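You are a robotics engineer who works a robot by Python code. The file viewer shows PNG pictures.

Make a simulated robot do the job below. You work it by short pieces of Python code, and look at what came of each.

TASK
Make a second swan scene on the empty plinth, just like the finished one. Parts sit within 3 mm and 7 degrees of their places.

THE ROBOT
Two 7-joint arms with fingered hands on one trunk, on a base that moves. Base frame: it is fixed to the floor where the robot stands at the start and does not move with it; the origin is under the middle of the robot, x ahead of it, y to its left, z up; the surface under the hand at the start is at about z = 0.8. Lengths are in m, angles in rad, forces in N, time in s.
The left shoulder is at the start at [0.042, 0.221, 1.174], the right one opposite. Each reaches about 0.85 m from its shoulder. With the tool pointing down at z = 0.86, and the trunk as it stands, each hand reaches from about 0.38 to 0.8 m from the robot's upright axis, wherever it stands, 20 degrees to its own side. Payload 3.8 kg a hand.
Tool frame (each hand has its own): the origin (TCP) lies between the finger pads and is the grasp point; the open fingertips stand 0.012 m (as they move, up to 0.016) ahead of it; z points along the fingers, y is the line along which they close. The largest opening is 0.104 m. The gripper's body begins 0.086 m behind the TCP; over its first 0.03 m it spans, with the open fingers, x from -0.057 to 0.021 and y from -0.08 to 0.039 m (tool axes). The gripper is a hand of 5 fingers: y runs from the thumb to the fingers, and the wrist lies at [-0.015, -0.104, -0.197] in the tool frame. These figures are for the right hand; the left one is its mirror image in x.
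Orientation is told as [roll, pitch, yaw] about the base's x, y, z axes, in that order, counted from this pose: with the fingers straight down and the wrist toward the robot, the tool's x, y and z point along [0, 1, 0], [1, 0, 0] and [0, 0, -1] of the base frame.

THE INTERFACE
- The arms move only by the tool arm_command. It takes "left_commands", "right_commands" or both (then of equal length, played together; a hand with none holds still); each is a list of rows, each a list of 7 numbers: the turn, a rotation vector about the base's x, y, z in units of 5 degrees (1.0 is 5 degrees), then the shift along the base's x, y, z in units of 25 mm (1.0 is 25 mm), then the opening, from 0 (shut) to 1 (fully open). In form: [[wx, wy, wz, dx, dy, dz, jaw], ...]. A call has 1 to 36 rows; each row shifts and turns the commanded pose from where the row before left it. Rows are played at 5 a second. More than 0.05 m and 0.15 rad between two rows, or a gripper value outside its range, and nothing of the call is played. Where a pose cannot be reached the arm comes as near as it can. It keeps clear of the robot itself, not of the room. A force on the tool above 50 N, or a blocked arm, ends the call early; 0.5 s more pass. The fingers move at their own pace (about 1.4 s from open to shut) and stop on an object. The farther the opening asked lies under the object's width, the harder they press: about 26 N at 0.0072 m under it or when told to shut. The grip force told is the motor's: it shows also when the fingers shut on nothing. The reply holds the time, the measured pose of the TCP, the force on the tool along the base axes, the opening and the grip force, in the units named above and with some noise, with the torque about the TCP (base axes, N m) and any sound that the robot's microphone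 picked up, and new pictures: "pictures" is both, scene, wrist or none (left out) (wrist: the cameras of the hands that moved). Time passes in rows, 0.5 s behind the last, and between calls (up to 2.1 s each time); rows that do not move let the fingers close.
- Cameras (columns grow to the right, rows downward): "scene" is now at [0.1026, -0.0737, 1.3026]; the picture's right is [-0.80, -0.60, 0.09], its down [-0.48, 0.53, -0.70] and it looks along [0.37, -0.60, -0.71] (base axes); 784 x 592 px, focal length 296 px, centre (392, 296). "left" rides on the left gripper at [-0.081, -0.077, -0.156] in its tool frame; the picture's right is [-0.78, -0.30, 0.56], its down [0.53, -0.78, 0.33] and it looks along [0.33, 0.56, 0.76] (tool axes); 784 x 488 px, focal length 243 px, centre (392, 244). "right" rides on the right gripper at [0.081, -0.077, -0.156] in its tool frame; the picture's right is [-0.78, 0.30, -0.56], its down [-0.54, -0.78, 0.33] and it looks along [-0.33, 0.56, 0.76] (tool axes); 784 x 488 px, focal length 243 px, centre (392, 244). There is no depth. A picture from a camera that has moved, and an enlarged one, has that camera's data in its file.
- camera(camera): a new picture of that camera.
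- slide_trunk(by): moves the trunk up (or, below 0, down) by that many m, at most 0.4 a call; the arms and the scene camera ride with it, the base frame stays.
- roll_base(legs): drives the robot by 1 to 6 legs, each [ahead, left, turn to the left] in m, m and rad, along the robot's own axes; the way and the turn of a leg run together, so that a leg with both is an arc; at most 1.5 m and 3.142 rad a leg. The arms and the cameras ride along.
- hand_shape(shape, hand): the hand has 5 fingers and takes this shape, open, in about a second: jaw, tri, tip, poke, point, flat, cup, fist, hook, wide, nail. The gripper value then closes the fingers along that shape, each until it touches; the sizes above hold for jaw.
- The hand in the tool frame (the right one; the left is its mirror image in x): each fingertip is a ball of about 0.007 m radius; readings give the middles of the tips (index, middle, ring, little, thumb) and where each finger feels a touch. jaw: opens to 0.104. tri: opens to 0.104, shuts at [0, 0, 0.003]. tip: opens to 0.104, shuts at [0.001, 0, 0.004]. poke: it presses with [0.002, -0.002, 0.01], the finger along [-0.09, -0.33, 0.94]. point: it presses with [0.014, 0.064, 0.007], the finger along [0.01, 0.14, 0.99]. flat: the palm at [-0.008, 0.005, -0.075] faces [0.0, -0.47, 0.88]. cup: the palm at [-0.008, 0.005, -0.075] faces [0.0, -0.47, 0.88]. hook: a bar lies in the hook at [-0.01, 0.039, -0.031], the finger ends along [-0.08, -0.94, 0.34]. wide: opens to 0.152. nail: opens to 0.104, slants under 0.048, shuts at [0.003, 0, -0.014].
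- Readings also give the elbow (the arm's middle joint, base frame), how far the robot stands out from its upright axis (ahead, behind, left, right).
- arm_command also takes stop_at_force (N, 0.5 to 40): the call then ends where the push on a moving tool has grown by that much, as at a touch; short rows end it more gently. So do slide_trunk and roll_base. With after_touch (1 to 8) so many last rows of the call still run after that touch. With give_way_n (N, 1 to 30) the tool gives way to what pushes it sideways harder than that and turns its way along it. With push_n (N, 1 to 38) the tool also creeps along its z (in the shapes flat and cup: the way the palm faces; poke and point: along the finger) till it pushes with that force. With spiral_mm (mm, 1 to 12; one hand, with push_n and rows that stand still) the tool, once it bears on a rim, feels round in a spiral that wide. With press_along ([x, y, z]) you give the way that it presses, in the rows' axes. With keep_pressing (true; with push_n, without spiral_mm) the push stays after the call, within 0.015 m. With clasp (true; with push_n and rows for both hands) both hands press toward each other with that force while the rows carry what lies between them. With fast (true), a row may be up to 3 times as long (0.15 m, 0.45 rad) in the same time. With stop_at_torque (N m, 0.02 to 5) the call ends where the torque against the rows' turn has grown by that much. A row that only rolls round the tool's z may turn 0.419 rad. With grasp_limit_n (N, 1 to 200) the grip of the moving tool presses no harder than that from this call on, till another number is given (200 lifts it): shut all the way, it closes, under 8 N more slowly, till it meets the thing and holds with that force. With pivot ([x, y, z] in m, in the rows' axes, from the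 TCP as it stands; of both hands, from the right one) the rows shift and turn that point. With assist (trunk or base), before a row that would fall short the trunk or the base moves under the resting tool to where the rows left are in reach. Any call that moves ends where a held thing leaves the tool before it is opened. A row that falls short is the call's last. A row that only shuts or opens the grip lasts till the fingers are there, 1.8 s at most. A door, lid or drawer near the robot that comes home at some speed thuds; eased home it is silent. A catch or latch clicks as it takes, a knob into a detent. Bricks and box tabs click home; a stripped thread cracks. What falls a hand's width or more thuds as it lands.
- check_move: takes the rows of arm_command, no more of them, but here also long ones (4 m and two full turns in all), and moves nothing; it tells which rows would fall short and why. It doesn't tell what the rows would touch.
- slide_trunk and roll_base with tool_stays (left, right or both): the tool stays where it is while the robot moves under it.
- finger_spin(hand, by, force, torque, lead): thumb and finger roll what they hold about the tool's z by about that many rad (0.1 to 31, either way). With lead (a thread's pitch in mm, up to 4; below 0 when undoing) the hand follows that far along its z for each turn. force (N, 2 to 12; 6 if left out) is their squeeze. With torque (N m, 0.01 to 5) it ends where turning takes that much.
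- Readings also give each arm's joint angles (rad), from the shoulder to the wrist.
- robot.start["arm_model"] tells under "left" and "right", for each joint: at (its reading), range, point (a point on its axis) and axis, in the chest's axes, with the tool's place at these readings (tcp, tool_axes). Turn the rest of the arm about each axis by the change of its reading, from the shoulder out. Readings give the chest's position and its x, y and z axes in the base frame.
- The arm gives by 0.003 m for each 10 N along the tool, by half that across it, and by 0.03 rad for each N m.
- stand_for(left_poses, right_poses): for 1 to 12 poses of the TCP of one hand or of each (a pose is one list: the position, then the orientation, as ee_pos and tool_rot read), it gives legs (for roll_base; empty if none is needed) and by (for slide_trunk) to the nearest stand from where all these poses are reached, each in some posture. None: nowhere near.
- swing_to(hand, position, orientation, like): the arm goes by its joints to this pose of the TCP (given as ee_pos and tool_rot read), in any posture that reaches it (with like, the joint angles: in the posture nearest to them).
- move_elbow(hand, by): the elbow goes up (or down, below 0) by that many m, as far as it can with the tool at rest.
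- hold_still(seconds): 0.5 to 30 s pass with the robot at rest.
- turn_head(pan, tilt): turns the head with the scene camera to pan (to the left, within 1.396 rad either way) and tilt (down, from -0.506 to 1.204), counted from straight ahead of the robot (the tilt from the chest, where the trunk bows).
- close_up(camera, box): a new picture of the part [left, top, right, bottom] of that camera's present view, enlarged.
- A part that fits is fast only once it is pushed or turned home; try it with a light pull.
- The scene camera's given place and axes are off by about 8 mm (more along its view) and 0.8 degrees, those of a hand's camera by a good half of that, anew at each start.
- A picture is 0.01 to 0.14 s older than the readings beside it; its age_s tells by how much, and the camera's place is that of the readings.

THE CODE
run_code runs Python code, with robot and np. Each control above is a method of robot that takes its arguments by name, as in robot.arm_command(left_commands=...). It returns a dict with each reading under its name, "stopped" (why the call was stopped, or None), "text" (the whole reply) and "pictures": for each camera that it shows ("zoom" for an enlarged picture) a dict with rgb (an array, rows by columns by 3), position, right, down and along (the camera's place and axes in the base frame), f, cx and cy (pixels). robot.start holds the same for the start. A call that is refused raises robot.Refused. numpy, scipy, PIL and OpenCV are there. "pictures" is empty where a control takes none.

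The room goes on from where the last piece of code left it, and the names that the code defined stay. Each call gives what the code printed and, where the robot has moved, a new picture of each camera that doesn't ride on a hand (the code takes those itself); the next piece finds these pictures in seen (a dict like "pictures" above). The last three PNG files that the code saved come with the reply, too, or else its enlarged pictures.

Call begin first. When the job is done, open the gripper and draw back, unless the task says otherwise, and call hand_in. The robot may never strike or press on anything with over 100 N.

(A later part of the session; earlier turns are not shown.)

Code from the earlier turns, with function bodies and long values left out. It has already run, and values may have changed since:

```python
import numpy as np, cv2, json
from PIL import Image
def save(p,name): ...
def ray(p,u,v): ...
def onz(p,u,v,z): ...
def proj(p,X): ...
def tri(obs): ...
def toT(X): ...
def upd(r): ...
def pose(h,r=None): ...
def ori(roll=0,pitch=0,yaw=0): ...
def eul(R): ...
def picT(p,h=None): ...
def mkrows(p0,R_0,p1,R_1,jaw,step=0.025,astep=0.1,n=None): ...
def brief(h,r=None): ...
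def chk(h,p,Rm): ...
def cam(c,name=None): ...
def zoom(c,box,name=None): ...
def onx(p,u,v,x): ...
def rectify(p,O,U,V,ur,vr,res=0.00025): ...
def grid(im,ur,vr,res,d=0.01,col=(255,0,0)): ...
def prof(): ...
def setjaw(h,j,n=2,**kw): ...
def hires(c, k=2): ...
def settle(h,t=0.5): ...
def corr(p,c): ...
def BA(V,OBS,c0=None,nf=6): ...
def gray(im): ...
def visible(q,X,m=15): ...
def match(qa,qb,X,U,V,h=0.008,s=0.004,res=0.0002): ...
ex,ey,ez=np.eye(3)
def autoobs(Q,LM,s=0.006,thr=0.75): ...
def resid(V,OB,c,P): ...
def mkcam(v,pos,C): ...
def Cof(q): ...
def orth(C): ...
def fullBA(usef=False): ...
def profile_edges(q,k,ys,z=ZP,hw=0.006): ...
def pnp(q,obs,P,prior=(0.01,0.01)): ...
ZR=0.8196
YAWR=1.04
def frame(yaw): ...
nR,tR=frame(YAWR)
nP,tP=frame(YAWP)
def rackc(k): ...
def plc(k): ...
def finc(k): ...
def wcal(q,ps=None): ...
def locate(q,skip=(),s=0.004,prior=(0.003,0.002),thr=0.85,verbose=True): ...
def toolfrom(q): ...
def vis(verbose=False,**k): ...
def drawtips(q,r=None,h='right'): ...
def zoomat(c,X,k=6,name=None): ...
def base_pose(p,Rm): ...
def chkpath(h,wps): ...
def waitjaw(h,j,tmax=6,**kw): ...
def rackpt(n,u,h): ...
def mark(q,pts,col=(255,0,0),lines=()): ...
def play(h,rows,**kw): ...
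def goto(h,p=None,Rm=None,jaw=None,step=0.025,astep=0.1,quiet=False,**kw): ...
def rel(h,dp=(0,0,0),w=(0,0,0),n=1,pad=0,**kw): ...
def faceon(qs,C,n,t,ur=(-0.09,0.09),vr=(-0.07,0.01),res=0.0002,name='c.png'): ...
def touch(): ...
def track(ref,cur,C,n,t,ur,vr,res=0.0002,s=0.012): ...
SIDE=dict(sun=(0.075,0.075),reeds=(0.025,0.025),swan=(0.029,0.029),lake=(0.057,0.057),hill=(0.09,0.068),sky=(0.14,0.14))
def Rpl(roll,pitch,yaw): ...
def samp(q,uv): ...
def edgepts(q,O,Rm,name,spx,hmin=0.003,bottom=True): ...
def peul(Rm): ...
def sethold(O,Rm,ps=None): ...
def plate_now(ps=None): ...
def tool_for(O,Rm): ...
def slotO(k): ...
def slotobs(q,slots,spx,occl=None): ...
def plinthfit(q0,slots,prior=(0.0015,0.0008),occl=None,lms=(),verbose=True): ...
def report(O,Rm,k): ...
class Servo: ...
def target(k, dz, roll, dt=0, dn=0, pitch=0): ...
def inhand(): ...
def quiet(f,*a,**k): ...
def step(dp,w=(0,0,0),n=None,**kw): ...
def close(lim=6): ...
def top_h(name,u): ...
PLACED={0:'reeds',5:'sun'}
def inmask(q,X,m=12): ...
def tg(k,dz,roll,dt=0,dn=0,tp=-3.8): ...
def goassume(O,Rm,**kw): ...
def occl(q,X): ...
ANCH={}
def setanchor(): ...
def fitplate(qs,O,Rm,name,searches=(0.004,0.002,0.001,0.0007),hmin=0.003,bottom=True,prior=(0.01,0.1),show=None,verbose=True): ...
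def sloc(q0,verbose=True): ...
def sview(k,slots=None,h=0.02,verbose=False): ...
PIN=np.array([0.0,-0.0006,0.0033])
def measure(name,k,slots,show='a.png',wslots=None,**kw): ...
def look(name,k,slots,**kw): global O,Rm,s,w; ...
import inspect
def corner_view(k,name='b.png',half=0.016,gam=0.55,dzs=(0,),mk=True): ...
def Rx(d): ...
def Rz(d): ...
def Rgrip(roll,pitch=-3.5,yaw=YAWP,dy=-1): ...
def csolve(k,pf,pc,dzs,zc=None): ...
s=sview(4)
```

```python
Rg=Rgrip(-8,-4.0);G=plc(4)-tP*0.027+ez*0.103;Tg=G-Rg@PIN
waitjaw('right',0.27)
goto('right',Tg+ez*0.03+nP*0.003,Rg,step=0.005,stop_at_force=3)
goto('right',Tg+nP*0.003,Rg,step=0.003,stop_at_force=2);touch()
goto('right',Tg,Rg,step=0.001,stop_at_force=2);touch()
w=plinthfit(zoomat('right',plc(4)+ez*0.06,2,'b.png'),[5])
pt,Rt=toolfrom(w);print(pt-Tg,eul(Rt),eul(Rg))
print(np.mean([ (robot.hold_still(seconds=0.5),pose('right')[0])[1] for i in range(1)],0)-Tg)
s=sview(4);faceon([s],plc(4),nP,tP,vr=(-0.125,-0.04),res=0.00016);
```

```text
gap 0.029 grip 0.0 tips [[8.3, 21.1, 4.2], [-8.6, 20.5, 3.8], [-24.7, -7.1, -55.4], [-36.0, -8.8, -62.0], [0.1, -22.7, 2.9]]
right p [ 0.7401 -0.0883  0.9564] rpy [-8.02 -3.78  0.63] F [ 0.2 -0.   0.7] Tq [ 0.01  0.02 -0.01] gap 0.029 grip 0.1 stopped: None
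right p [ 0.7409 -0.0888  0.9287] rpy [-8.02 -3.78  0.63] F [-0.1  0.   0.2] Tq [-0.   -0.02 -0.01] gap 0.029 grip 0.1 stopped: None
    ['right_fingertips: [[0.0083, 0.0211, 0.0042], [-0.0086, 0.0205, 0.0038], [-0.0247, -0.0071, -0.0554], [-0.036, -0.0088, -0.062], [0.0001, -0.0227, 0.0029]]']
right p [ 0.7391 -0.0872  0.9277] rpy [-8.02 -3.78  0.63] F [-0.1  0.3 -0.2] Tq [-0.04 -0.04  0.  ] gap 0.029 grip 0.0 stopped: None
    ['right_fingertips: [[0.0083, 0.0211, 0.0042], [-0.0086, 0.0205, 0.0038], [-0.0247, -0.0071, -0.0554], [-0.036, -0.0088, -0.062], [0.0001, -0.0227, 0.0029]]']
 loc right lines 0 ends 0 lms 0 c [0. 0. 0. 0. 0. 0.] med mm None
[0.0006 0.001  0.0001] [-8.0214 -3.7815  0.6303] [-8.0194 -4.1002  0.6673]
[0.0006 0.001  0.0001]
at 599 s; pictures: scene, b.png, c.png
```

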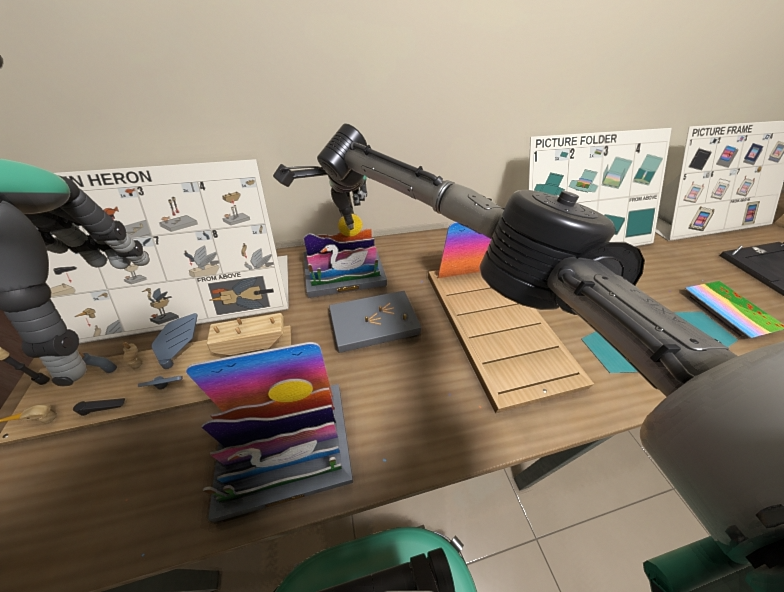

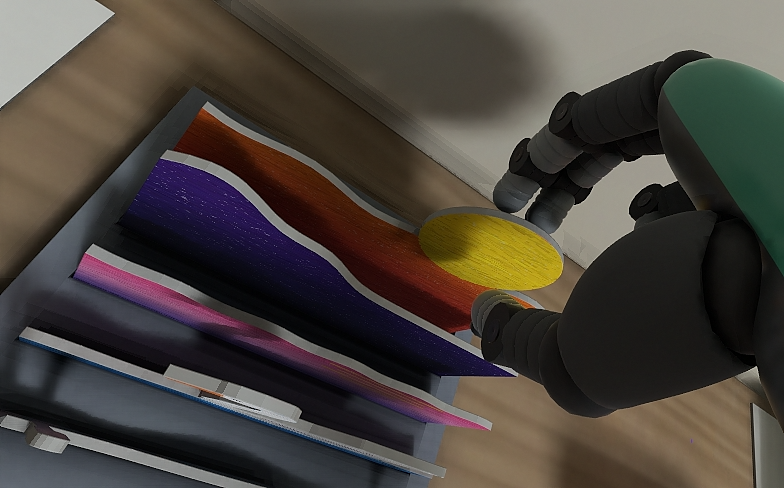

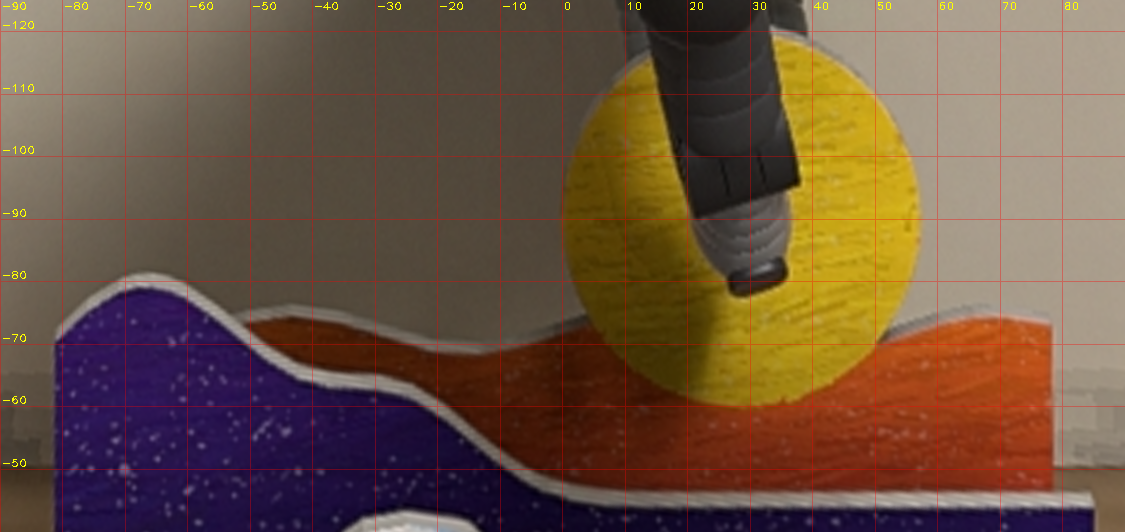

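```python
for j in (0.2,0.15,0.11,0.075,0.04):
    r=setjaw('right',j,3);print(j,r['right_finger_gap'])
waitjaw('right',0.04);touch()
robot.hold_still(seconds=2)
s=sview(4);faceon([s],plc(4),nP,tP,vr=(-0.125,-0.04),res=0.00016);
```

```text
0.2 0.0205
0.15 0.0159
0.11 0.0099
0.075 0.0088
0.04 0.0069
gap 0.007 grip 8.1 tips [[7.7, 9.2, 2.6], [-8.7, 8.9, 3.7], [-25.4, -4.7, -66.2], [-37.3, -5.1, -70.0], [-0.5, -5.4, 1.1]]
    ['right_mean force: [-0.08, 0.2, 0.06]', 'right_fingertips: [[0.0077, 0.0092, 0.0026], [-0.0087, 0.0089, 0.0037], [-0.0254, -0.0047, -0.0662], [-0.0373, -0.0051, -0.07], [-0.0005, -0.0054, 0.0011]]', 'right_touch: [[0.0082, 0.0026, 0.0027], [-0.008, 0.003, 0.0029], -, -, [0.0011, 0.0005, 0.0021]]']
at 610 s; pictures: scene, c.png
```

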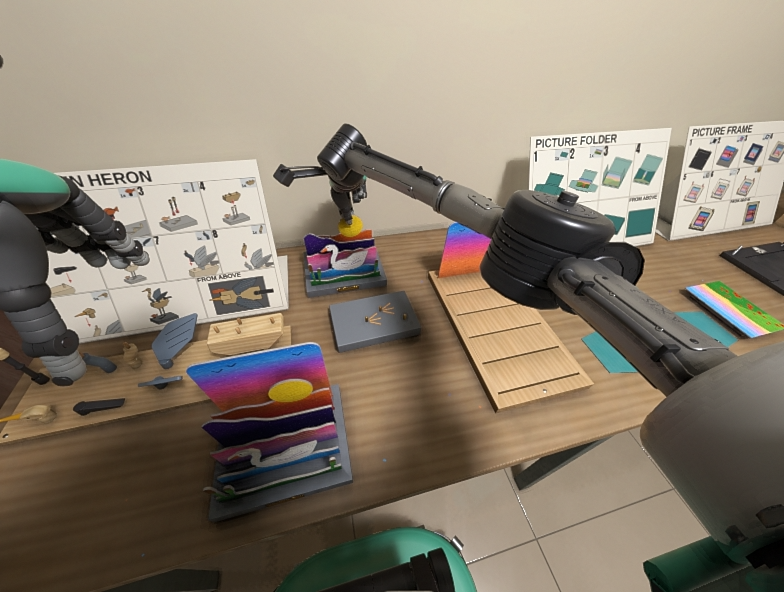

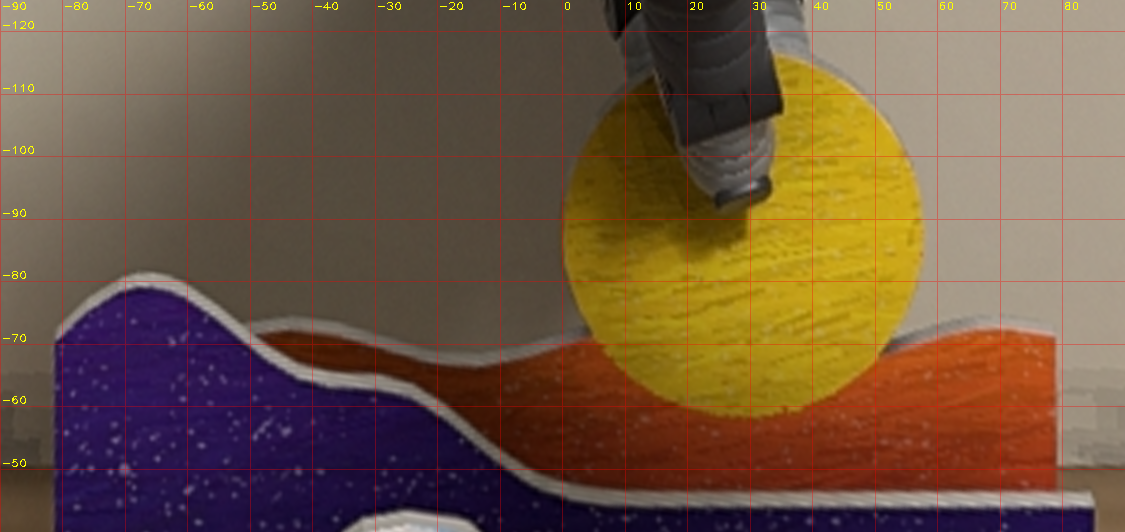

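```python
step((-3,0,0),n=6,stop_at_force=2)
s=sview(4);a=faceon([s],plc(4),nP,tP,vr=(-0.125,-0.05),res=0.00016,name=None)
waitjaw('right',0.085);touch();robot.hold_still(seconds=2)
s=sview(4);b=faceon([s],plc(4),nP,tP,vr=(-0.125,-0.05),res=0.00016,name=None)
Image.fromarray(np.vstack([a,b])).save('c.png')
```

```text
step [-3.  0.  0.] (0, 0, 0) F [-0.07 -0.3  -0.14] stopped None
gap 0.0081 grip 0.0 tips [[7.8, 9.9, 3.1], [-9.8, 8.8, 3.8], [-25.4, -4.7, -66.2], [-37.3, -5.1, -70.0], [0.3, -7.0, 1.2]]
    ['right_mean force: [0.36, 0.16, -0.15]', 'right_fingertips: [[0.0078, 0.0099, 0.0031], [-0.0098, 0.0088, 0.0038], [-0.0254, -0.0047, -0.0662], [-0.0373, -0.0051, -0.07], [0.0003, -0.007, 0.0012]]', 'right_touch: [[0.0071, 0.0036, 0.0027], [-0.008, 0.0027, 0.0038], -, -, [0.0004, 0.0001, 0.0022]]']
at 618 s; pictures: scene, c.png
```

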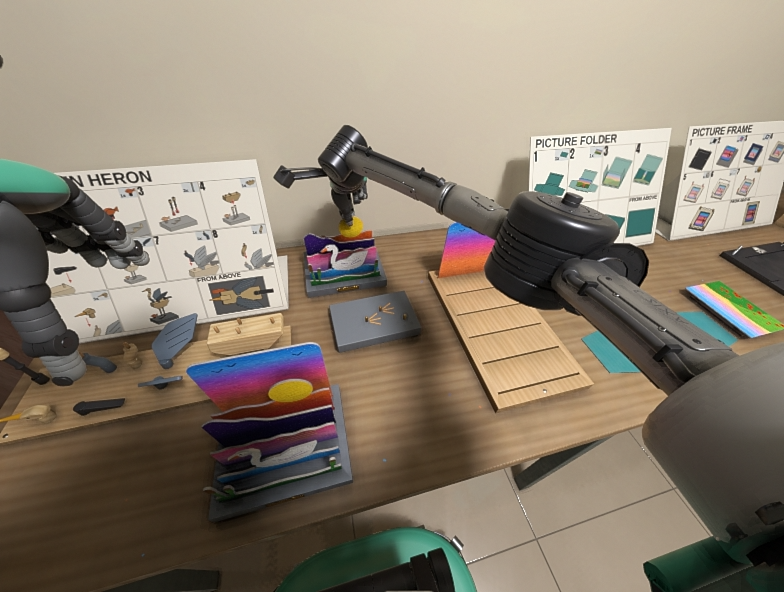

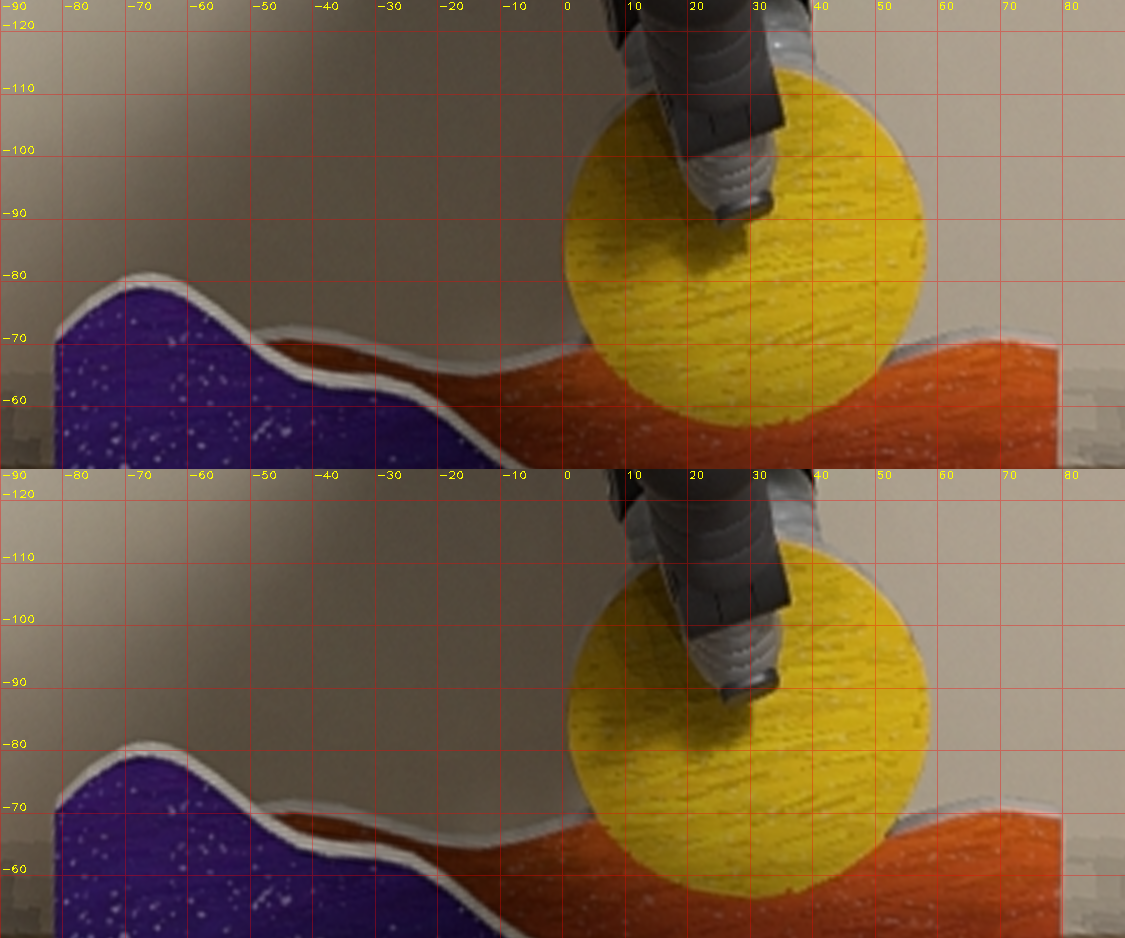

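```python
step((0.5,0,0),n=2)
ims=[]
for j in (0.12,0.16,0.22):
    waitjaw('right',j);touch();robot.hold_still(seconds=1)
    s=sview(4);ims.append(faceon([s],plc(4),nP,tP,vr=(-0.12,-0.06),res=0.00016,name=None))
Image.fromarray(np.vstack(ims)).save('c.png')
```

```text
step [0.5 0.  0. ] (0, 0, 0) F [-0.04  0.34 -0.6 ] stopped None
gap 0.0136 grip 0.1 tips [[9.4, 13.0, 4.3], [-9.3, 12.8, 4.2], [-25.0, -6.3, -56.2], [-35.3, -8.0, -61.1], [-0.4, -13.9, 2.8]]
    ['right_mean force: [-0.1, -0.21, -0.09]', 'right_fingertips: [[0.0094, 0.013, 0.0043], [-0.0093, 0.0128, 0.0042], [-0.025, -0.0063, -0.0562], [-0.0353, -0.008, -0.0611], [-0.0004, -0.0139, 0.0028]]']
gap 0.018 grip 0.1 tips [[8.7, 15.3, 4.3], [-8.8, 14.7, 3.7], [-25.0, -6.3, -56.2], [-35.3, -8.0, -61.1], [-0.2, -15.5, 2.8]]
    ['right_mean force: [0.09, -0.03, 0.25]', 'right_fingertips: [[0.0087, 0.0153, 0.0043], [-0.0088, 0.0147, 0.0037], [-0.025, -0.0063, -0.0562], [-0.0353, -0.008, -0.0611], [-0.0002, -0.0155, 0.0028]]']
gap 0.024 grip 0.1 tips [[8.4, 18.6, 3.9], [-8.9, 17.7, 3.8], [-25.0, -6.3, -56.2], [-35.3, -8.0, -61.1], [0.6, -18.9, 2.2]]
    ['right_mean force: [0.03, 0.19, 0.2]', 'right_fingertips: [[0.0084, 0.0186, 0.0039], [-0.0089, 0.0177, 0.0038], [-0.025, -0.0063, -0.0562], [-0.0353, -0.008, -0.0611], [0.0006, -0.0189, 0.0022]]']
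at 629 s; pictures: scene, c.png
```

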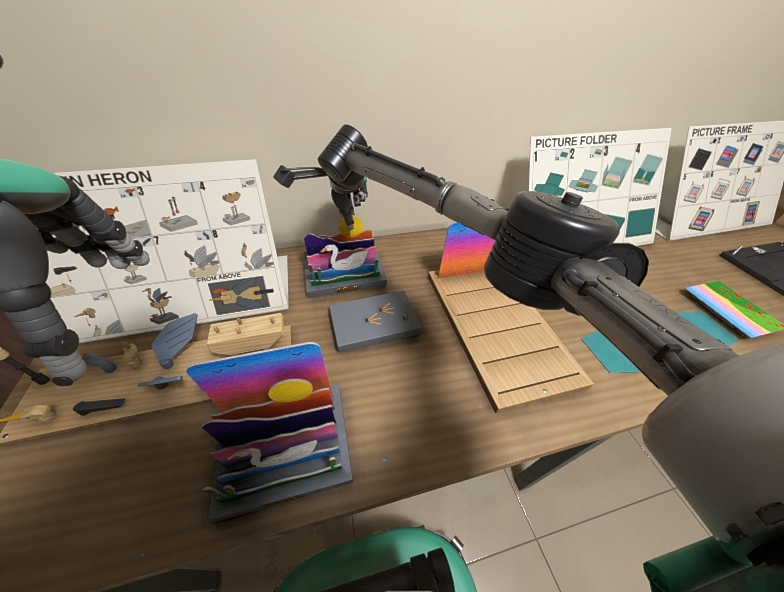

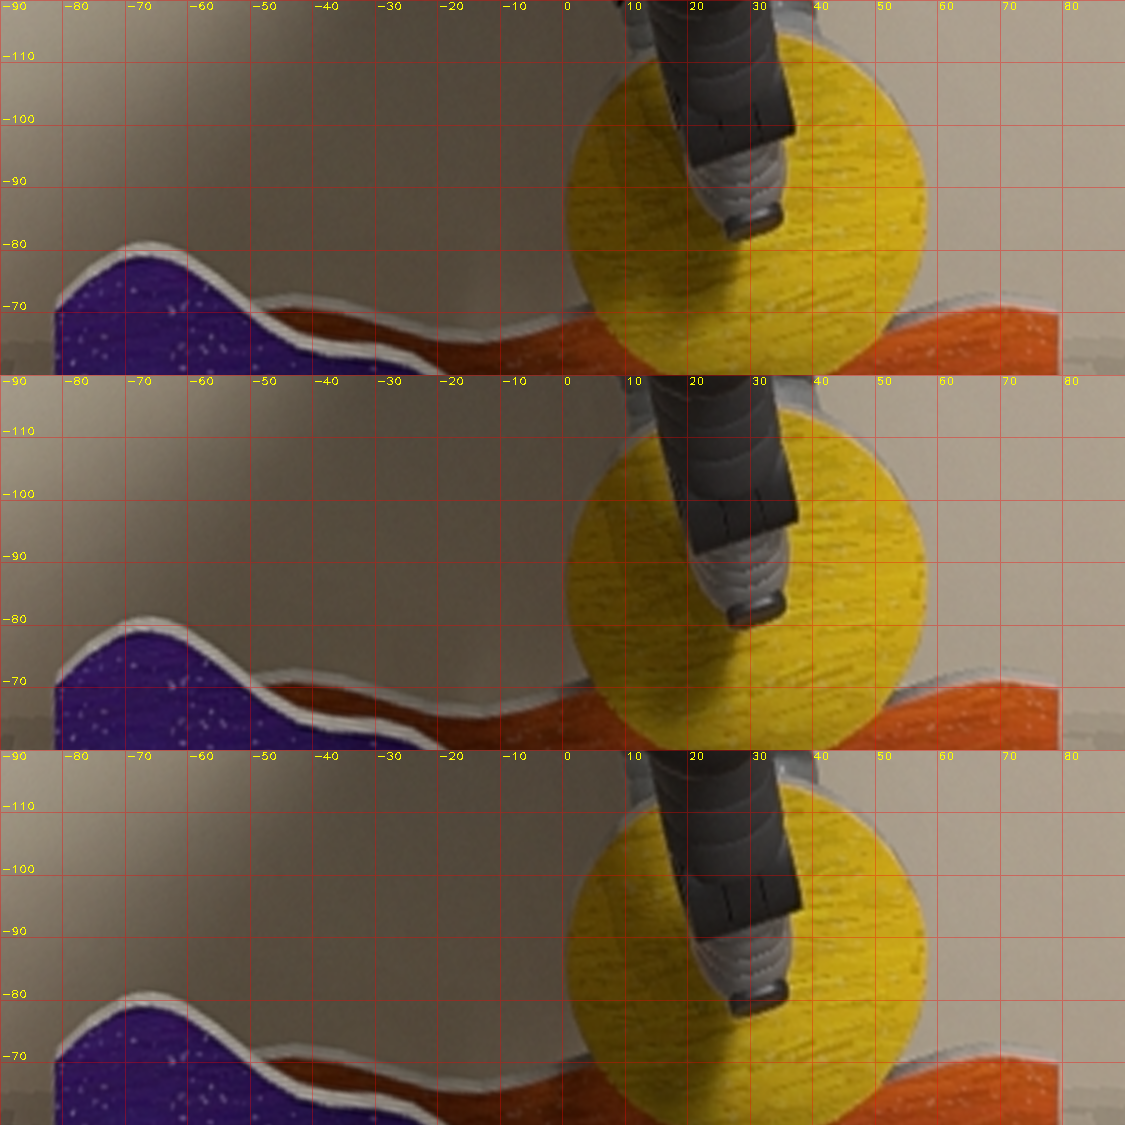

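```python
step((0,2,35),n=12,stop_at_force=2);touch()
step((0,0,40),n=6,stop_at_force=3)
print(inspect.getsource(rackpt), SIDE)
Rg=Rgrip(-6,-4.5,YAWR);G=rackpt('sky',-0.008,0.128);Tg=G-Rg@PIN;print(G,Tg)
Rp=Rgrip(-9.5,-5.5);Tp=plc(5)+tP*0.010+ez*0.138
print(chkpath('right',[(np.array([0.68,-0.12,1.04]),Rg),(Tg+ez*0.08,Rg),(Tg,Rg),(Tg+ez*0.06,Rg),(np.array([0.765,-0.30,1.005]),Rp),(Tp+ez*0.045+ex*0.005,Rp),(Tp,Rp),(Tp+ez*0.06,Rg)]))
s=sview(4);faceon([s],plc(4),nP,tP,vr=(-0.125,-0.04),res=0.00016);
```

```text
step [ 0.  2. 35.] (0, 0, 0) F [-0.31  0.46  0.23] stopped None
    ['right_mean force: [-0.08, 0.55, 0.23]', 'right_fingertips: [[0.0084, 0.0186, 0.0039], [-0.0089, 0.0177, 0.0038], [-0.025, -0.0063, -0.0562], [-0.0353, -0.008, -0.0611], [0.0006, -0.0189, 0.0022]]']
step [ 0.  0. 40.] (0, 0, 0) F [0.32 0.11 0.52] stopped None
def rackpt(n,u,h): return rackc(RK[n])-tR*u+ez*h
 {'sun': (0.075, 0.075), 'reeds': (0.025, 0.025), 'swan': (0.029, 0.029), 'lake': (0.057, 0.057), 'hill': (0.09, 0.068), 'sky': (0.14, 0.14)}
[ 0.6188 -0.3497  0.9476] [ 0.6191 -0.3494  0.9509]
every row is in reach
at 635 s; pictures: scene, c.png
```

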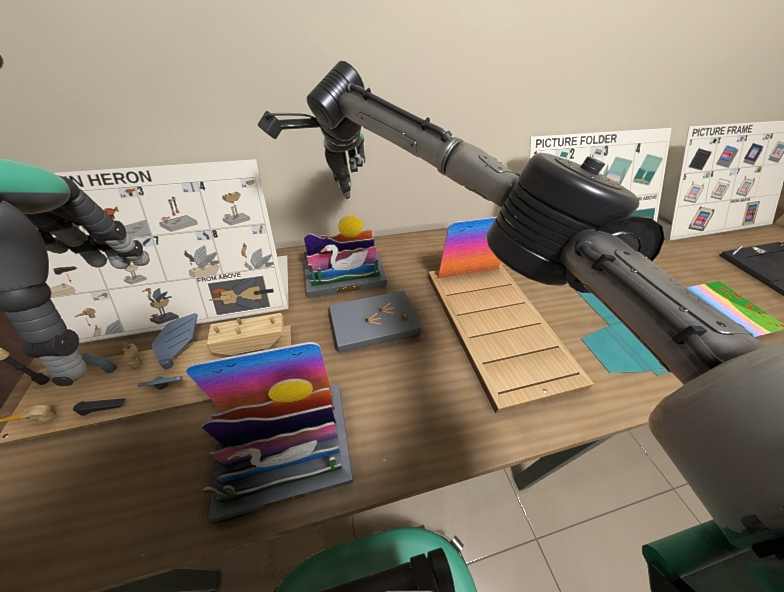

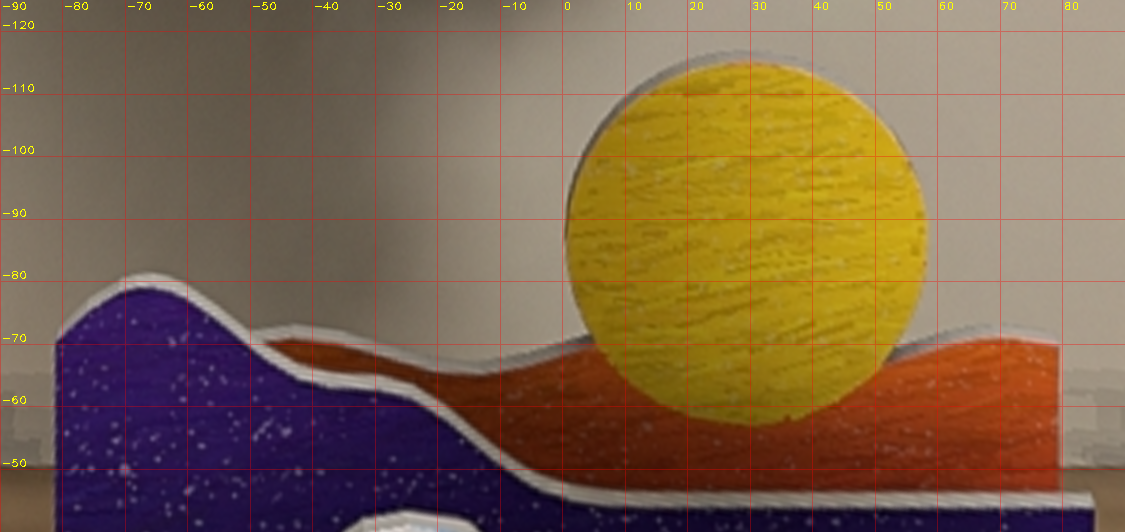

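```python
Rg=Rgrip(-7,-4.5,YAWR);G=rackpt('sky',-0.004,0.129);Tg=G-Rg@PIN
goto('right',np.array([0.68,-0.13,1.04]),Rg,step=0.012)
goto('right',Tg+ez*0.08,Rg,step=0.015)
goto('right',Tg+ez*0.045,Rg,step=0.006,stop_at_force=3)
w=zoomat('right',rackpt('sky',0,0.09),1.6,'b.png')
s=zoomat('scene',rackpt('sky',0,0.09),4,'a.png')
faceon([w],rackc(5),nR,tR,vr=(-0.16,0.01),res=0.00025);
```

```text
right p [ 0.6797 -0.1313  1.0397] rpy [-7.05 -4.7   0.69] F [-0.2  0.  -0.3] Tq [-0.02 -0.04 -0.03] gap 0.024 grip 0.0 stopped: None
right p [ 0.6196 -0.356   1.0313] rpy [-7.16 -4.58  0.57] F [1.1 0.3 0.7] Tq [-0.02  0.04  0.02] gap 0.024 grip 0.0 stopped: None
right p [ 0.6187 -0.3541  0.9966] rpy [-7.16 -4.58  0.57] F [0.6 0.2 0.4] Tq [ 0.    0.02 -0.05] gap 0.024 grip 0.1 stopped: None
at 642 s; pictures: scene, b.png, a.png, c.png
```

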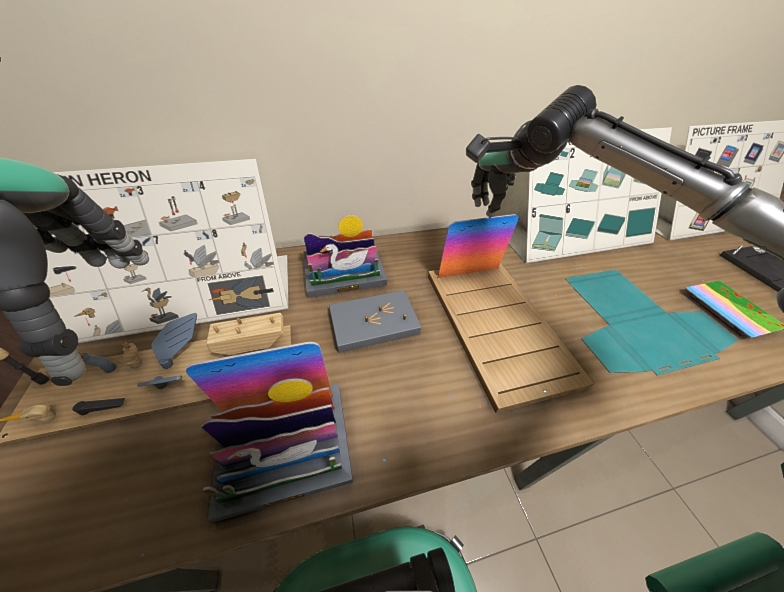

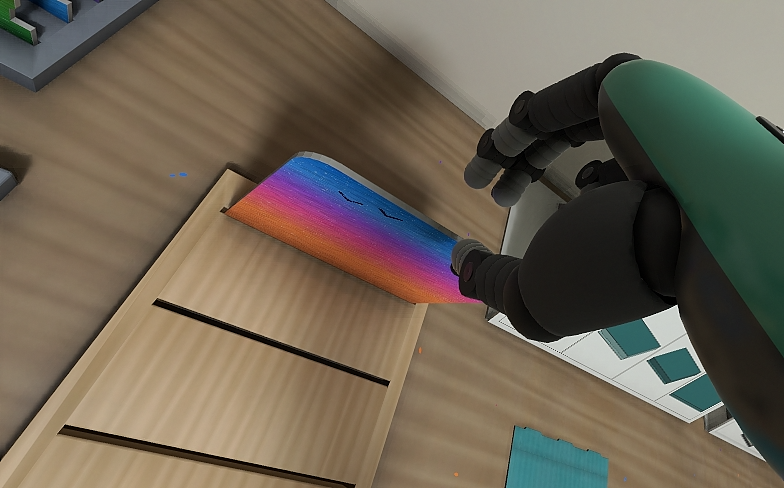

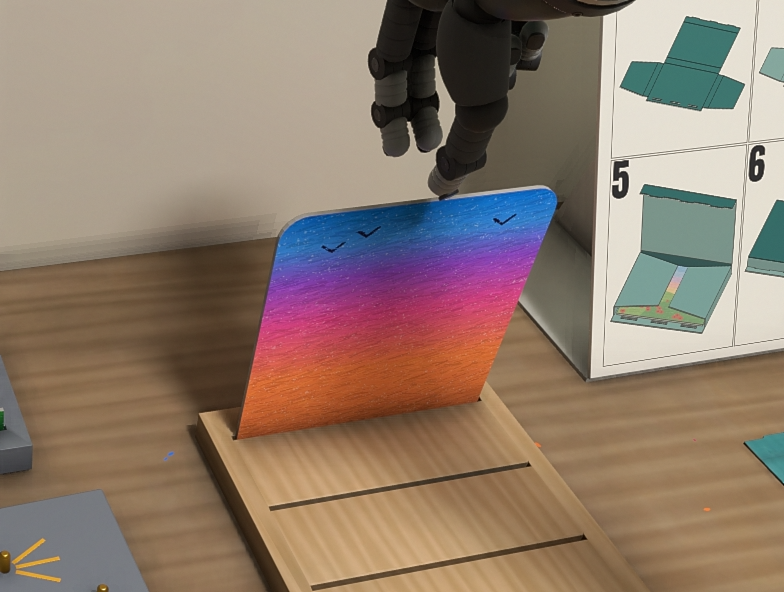

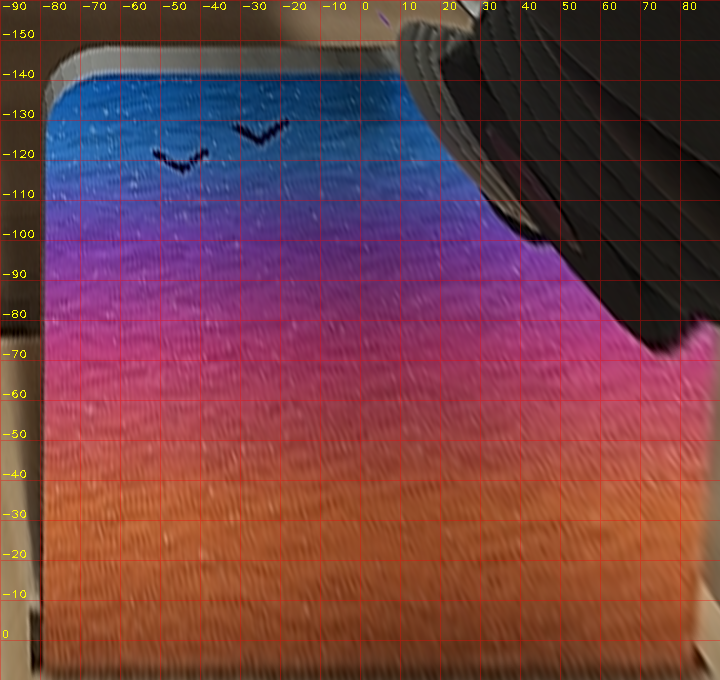

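```python
for uv in [(222,211),(414,303),(154,304),(388,386)]:
    X=onz(w,*uv,ZR);print(np.round(X,4),'dn vs slot5 %.1f, slot4 %.1f'%((X-rackc(5))@nR*1000,(X-rackc(4))@nR*1000),'u %.1f'%(-(X-rackc(5))@tR*1000))
w6=zoomat('right',rackpt('sky',-0.04,0.12),5,'b.png')
s6=zoomat('scene',rackpt('sky',0,0.09),6)
faceon([s6],rackc(5),nR,tR,vr=(-0.16,0.01),res=0.00025);
```

```text
[ 0.6149 -0.276   0.8196] dn vs slot5 -2.5, slot4 57.5 u -81.8
[ 0.618  -0.4387  0.8196] dn vs slot5 -2.4, slot4 57.6 u 81.0
[ 0.5548 -0.2769  0.8196] dn vs slot5 -62.6, slot4 -2.6 u -81.9
[ 0.5578 -0.4413  0.8196] dn vs slot5 -62.6, slot4 -2.6 u 82.5
at 642 s; pictures: b.png, c.png
```

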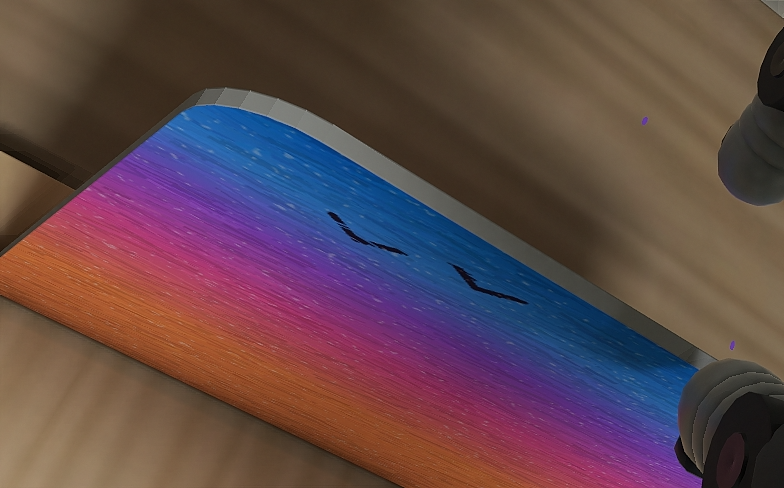

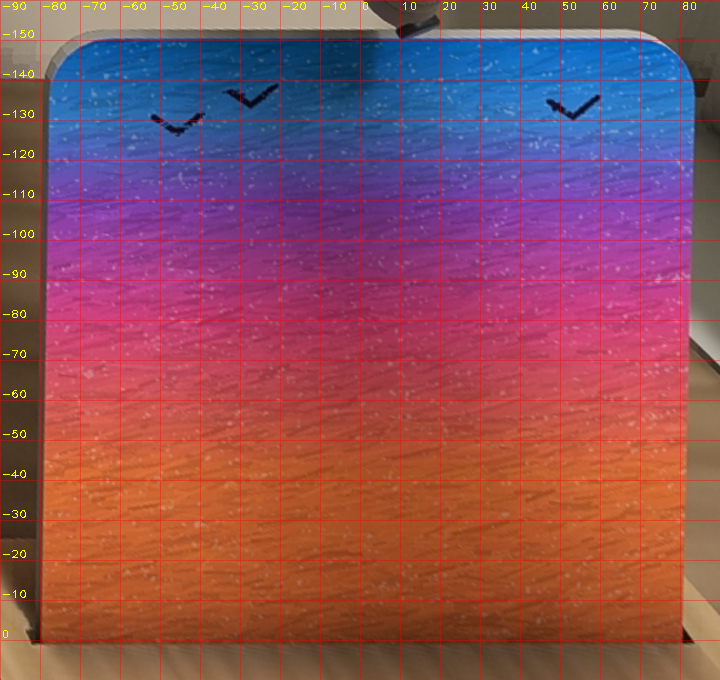

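```python
G=rackpt('sky',-0.003,0.131);Tg=G-Rg@PIN
goto('right',Tg+ez*0.04-nR*0.003,Rg,step=0.003,stop_at_force=2)
goto('right',Tg-nR*0.003,Rg,step=0.003,stop_at_force=2);touch()
goto('right',Tg-nR*0.001,Rg,step=0.001,stop_at_force=2);touch()
w=zoomat('right',rackpt('sky',0,0.09),1.6,'b.png')
s6=zoomat('scene',rackpt('sky',0,0.09),6)
faceon([s6],rackc(5),nR,tR,vr=(-0.16,0.01),res=0.00025);
```

```text
right p [ 0.6177 -0.3558  0.9956] rpy [-7.16 -4.7   0.74] F [1.  0.  0.8] Tq [ 0.02  0.02 -0.01] gap 0.024 grip 0.0 stopped: None
right p [ 0.6163 -0.3551  0.9541] rpy [-6.7  -4.76  0.69] F [0.2 0.7 0. ] Tq [-0.02 -0.02 -0.01] gap 0.024 grip 0.1 stopped: None
    ['right_fingertips: [[0.0084, 0.0186, 0.0039], [-0.0089, 0.0177, 0.0038], [-0.025, -0.0063, -0.0562], [-0.0353, -0.008, -0.0611], [0.0006, -0.0189, 0.0022]]']
right p [ 0.6192 -0.355   0.9534] rpy [-6.59 -4.7   0.52] F [0.  0.4 0.2] Tq [0.03 0.   0.03] gap 0.024 grip 0.1 stopped: None
    ['right_fingertips: [[0.0084, 0.0186, 0.0039], [-0.0089, 0.0177, 0.0038], [-0.025, -0.0063, -0.0562], [-0.0353, -0.008, -0.0611], [0.0006, -0.0189, 0.0022]]']
at 646 s; pictures: scene, b.png, c.png
```

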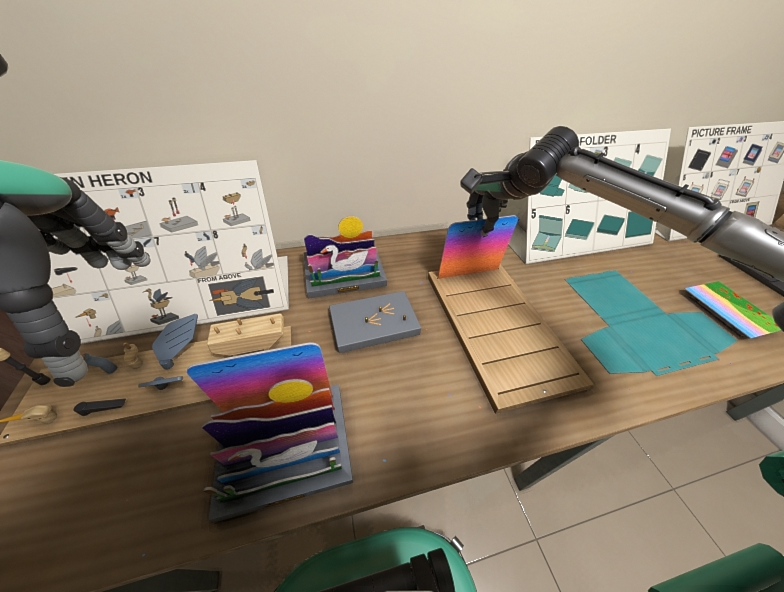

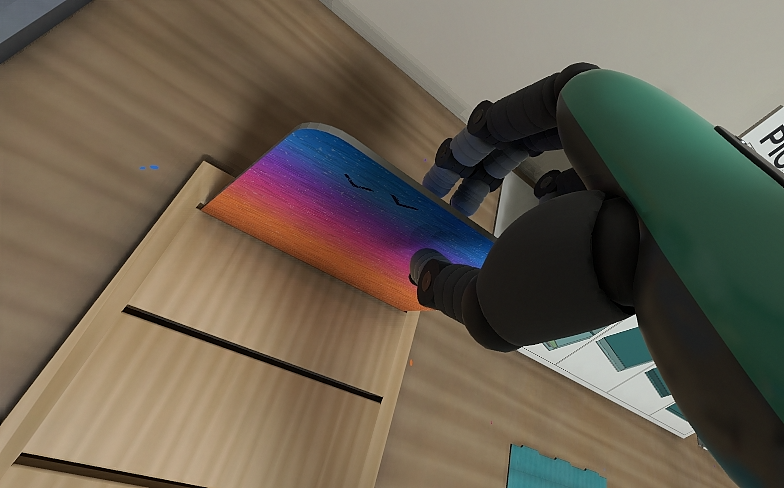

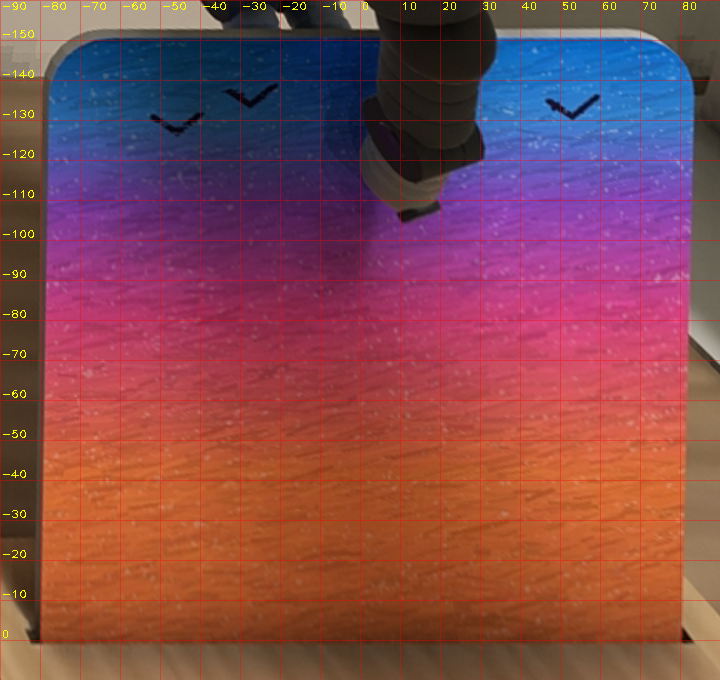

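```python
waitjaw('right',0.15)
close(9)
s6=zoomat('scene',rackpt('sky',0,0.09),6)
faceon([s6],rackc(5),nR,tR,vr=(-0.17,0.01),res=0.00025);
```

```text
gap 0.0175 grip 0.0 tips [[9.0, 14.1, 3.8], [-9.3, 14.2, 3.9], [-24.6, -7.0, -55.2], [-37.1, -7.9, -61.8], [0.2, -15.8, 3.3]]
right p [ 0.6192 -0.3549  0.9537] rpy [-6.59 -4.7   0.63] F [-0.3 -0.1  0.3] Tq [-0.01 -0.02 -0.02] gap 0.0057 grip 9.3 stopped: None
    ['right_mean force: [0.2, 0.13, 0.6]', 'right_fingertips: [[0.0082, 0.0072, 0.0037], [-0.0088, 0.0084, 0.0033], [-0.0251, -0.005, -0.0643], [-0.0371, -0.0054, -0.0699], [0.0, -0.0053, 0.0004]]', 'right_touch: [[0.0076, 0.0019, 0.0026], [-0.0088, 0.0013, 0.0031], -, -, [0.0012, -0.0004, 0.0018]]']
at 653 s; pictures: scene, c.png
```

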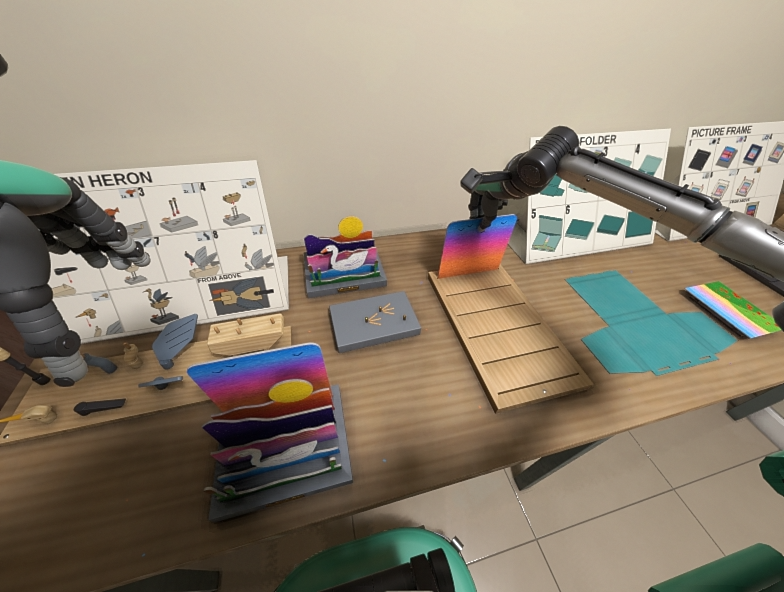

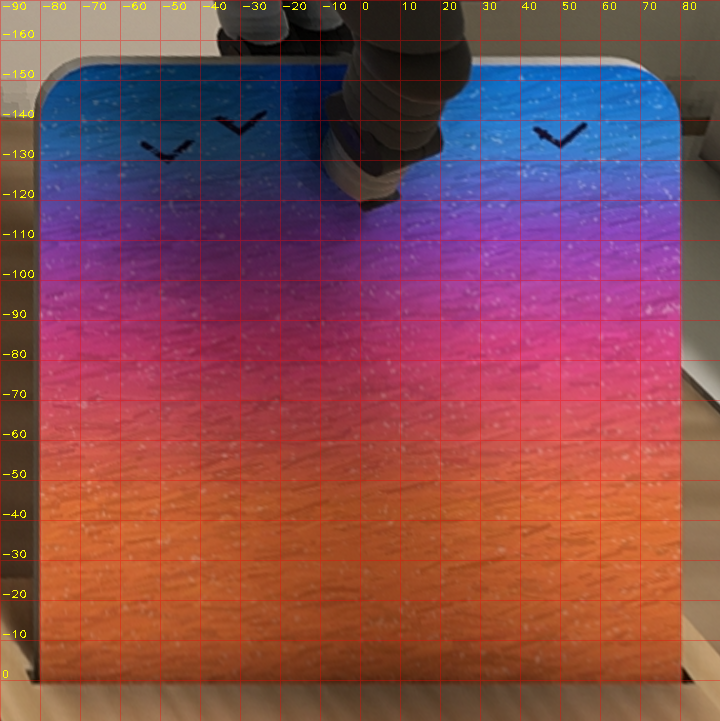

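```python
Rm0=Rpl(0,0,YAWR);O0=rackc(5)-ez*0.0175-nR*0.0015
sethold(O0,Rm0);ANCH.clear();SV=Servo();print(inhand())
step((0,0,10),n=10,stop_at_force=4)
s6=zoomat('scene',rackpt('sky',0,0.09),5.5)
faceon([s6],rackc(5),nR,tR,vr=(-0.18,0.01),res=0.00025);touch()
```

```text
(array([ 14.53, -14.22, 150.27]), array([6.64, 4.62, 0.95]))
step [ 0.  0. 10.] (0, 0, 0) F [-0.4  -0.05 -0.16] stopped None
    ['right_mean force: [-0.38, 0.13, -0.16]', 'right_fingertips: [[0.0091, 0.0072, 0.0047], [-0.0088, 0.0084, 0.0033], [-0.0251, -0.005, -0.0643], [-0.0371, -0.0054, -0.0699], [-0.0004, -0.006, 0.0022]]', 'right_touch: [[0.0094, 0.0022, 0.0031], [-0.0094, 0.0021, 0.0029], -, -, [-0.0008, -0.0011, 0.0025]]']
at 655 s; pictures: scene, c.png
```

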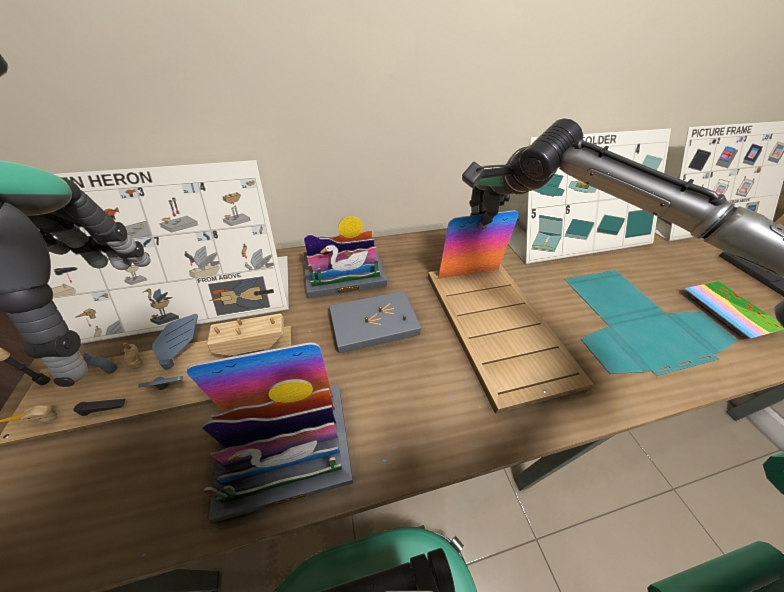

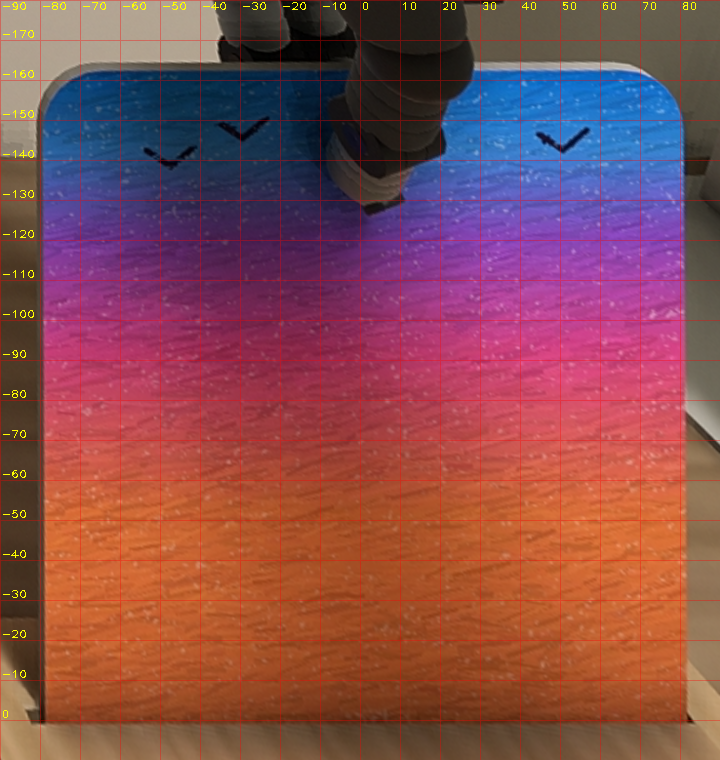

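```python
step((0,0,14),n=12,stop_at_force=4)
step((0,0,30),n=8,stop_at_force=4)
O,Rm=plate_now()
w=zoomat('right',O+ez*0.06,1.8);s=zoomat('scene',O+ez*0.07,4.5)
O,Rm=fitplate([w,s],O,Rm,'sky',searches=(0.012,0.005,0.002,0.001),show='a.png',prior=(0.02,0.2))
sethold(O,Rm,toolfrom(w));print(O,peul(Rm),inhand());touch()
```

```text
step [ 0.  0. 14.] (0, 0, 0) F [ 0.34  0.11 -0.6 ] stopped None
step [ 0.  0. 30.] (0, 0, 0) F [-0.18 -0.45 -0.14] stopped None
fit [('rL', 14, -0.01, 0.12), ('rR', 3, -0.09, 0.09), ('rB', 31, 0.01, 0.06), ('sL', 14, -0.06, 0.08), ('sR', 14, 0.07, 0.09), ('sB', 31, -0.01, 0.02)]
[ 0.615  -0.3588  0.856 ] [-0.1075  0.6876  0.385 ] (array([ 13.81, -16.26, 150.72]), array([6.49, 5.38, 0.38]))
    ['right_mean force: [-0.36, -0.32, -0.14]', 'right_fingertips: [[0.0091, 0.0072, 0.0047], [-0.0088, 0.0084, 0.0033], [-0.0251, -0.005, -0.0643], [-0.0371, -0.0054, -0.0699], [0.0002, -0.0063, 0.0015]]', 'right_touch: [[0.0095, 0.0015, 0.0029], [-0.0091, 0.0025, 0.0023], -, -, [-0.0005, -0.0004, 0.0017]]']
at 661 s; pictures: scene, a.png
```

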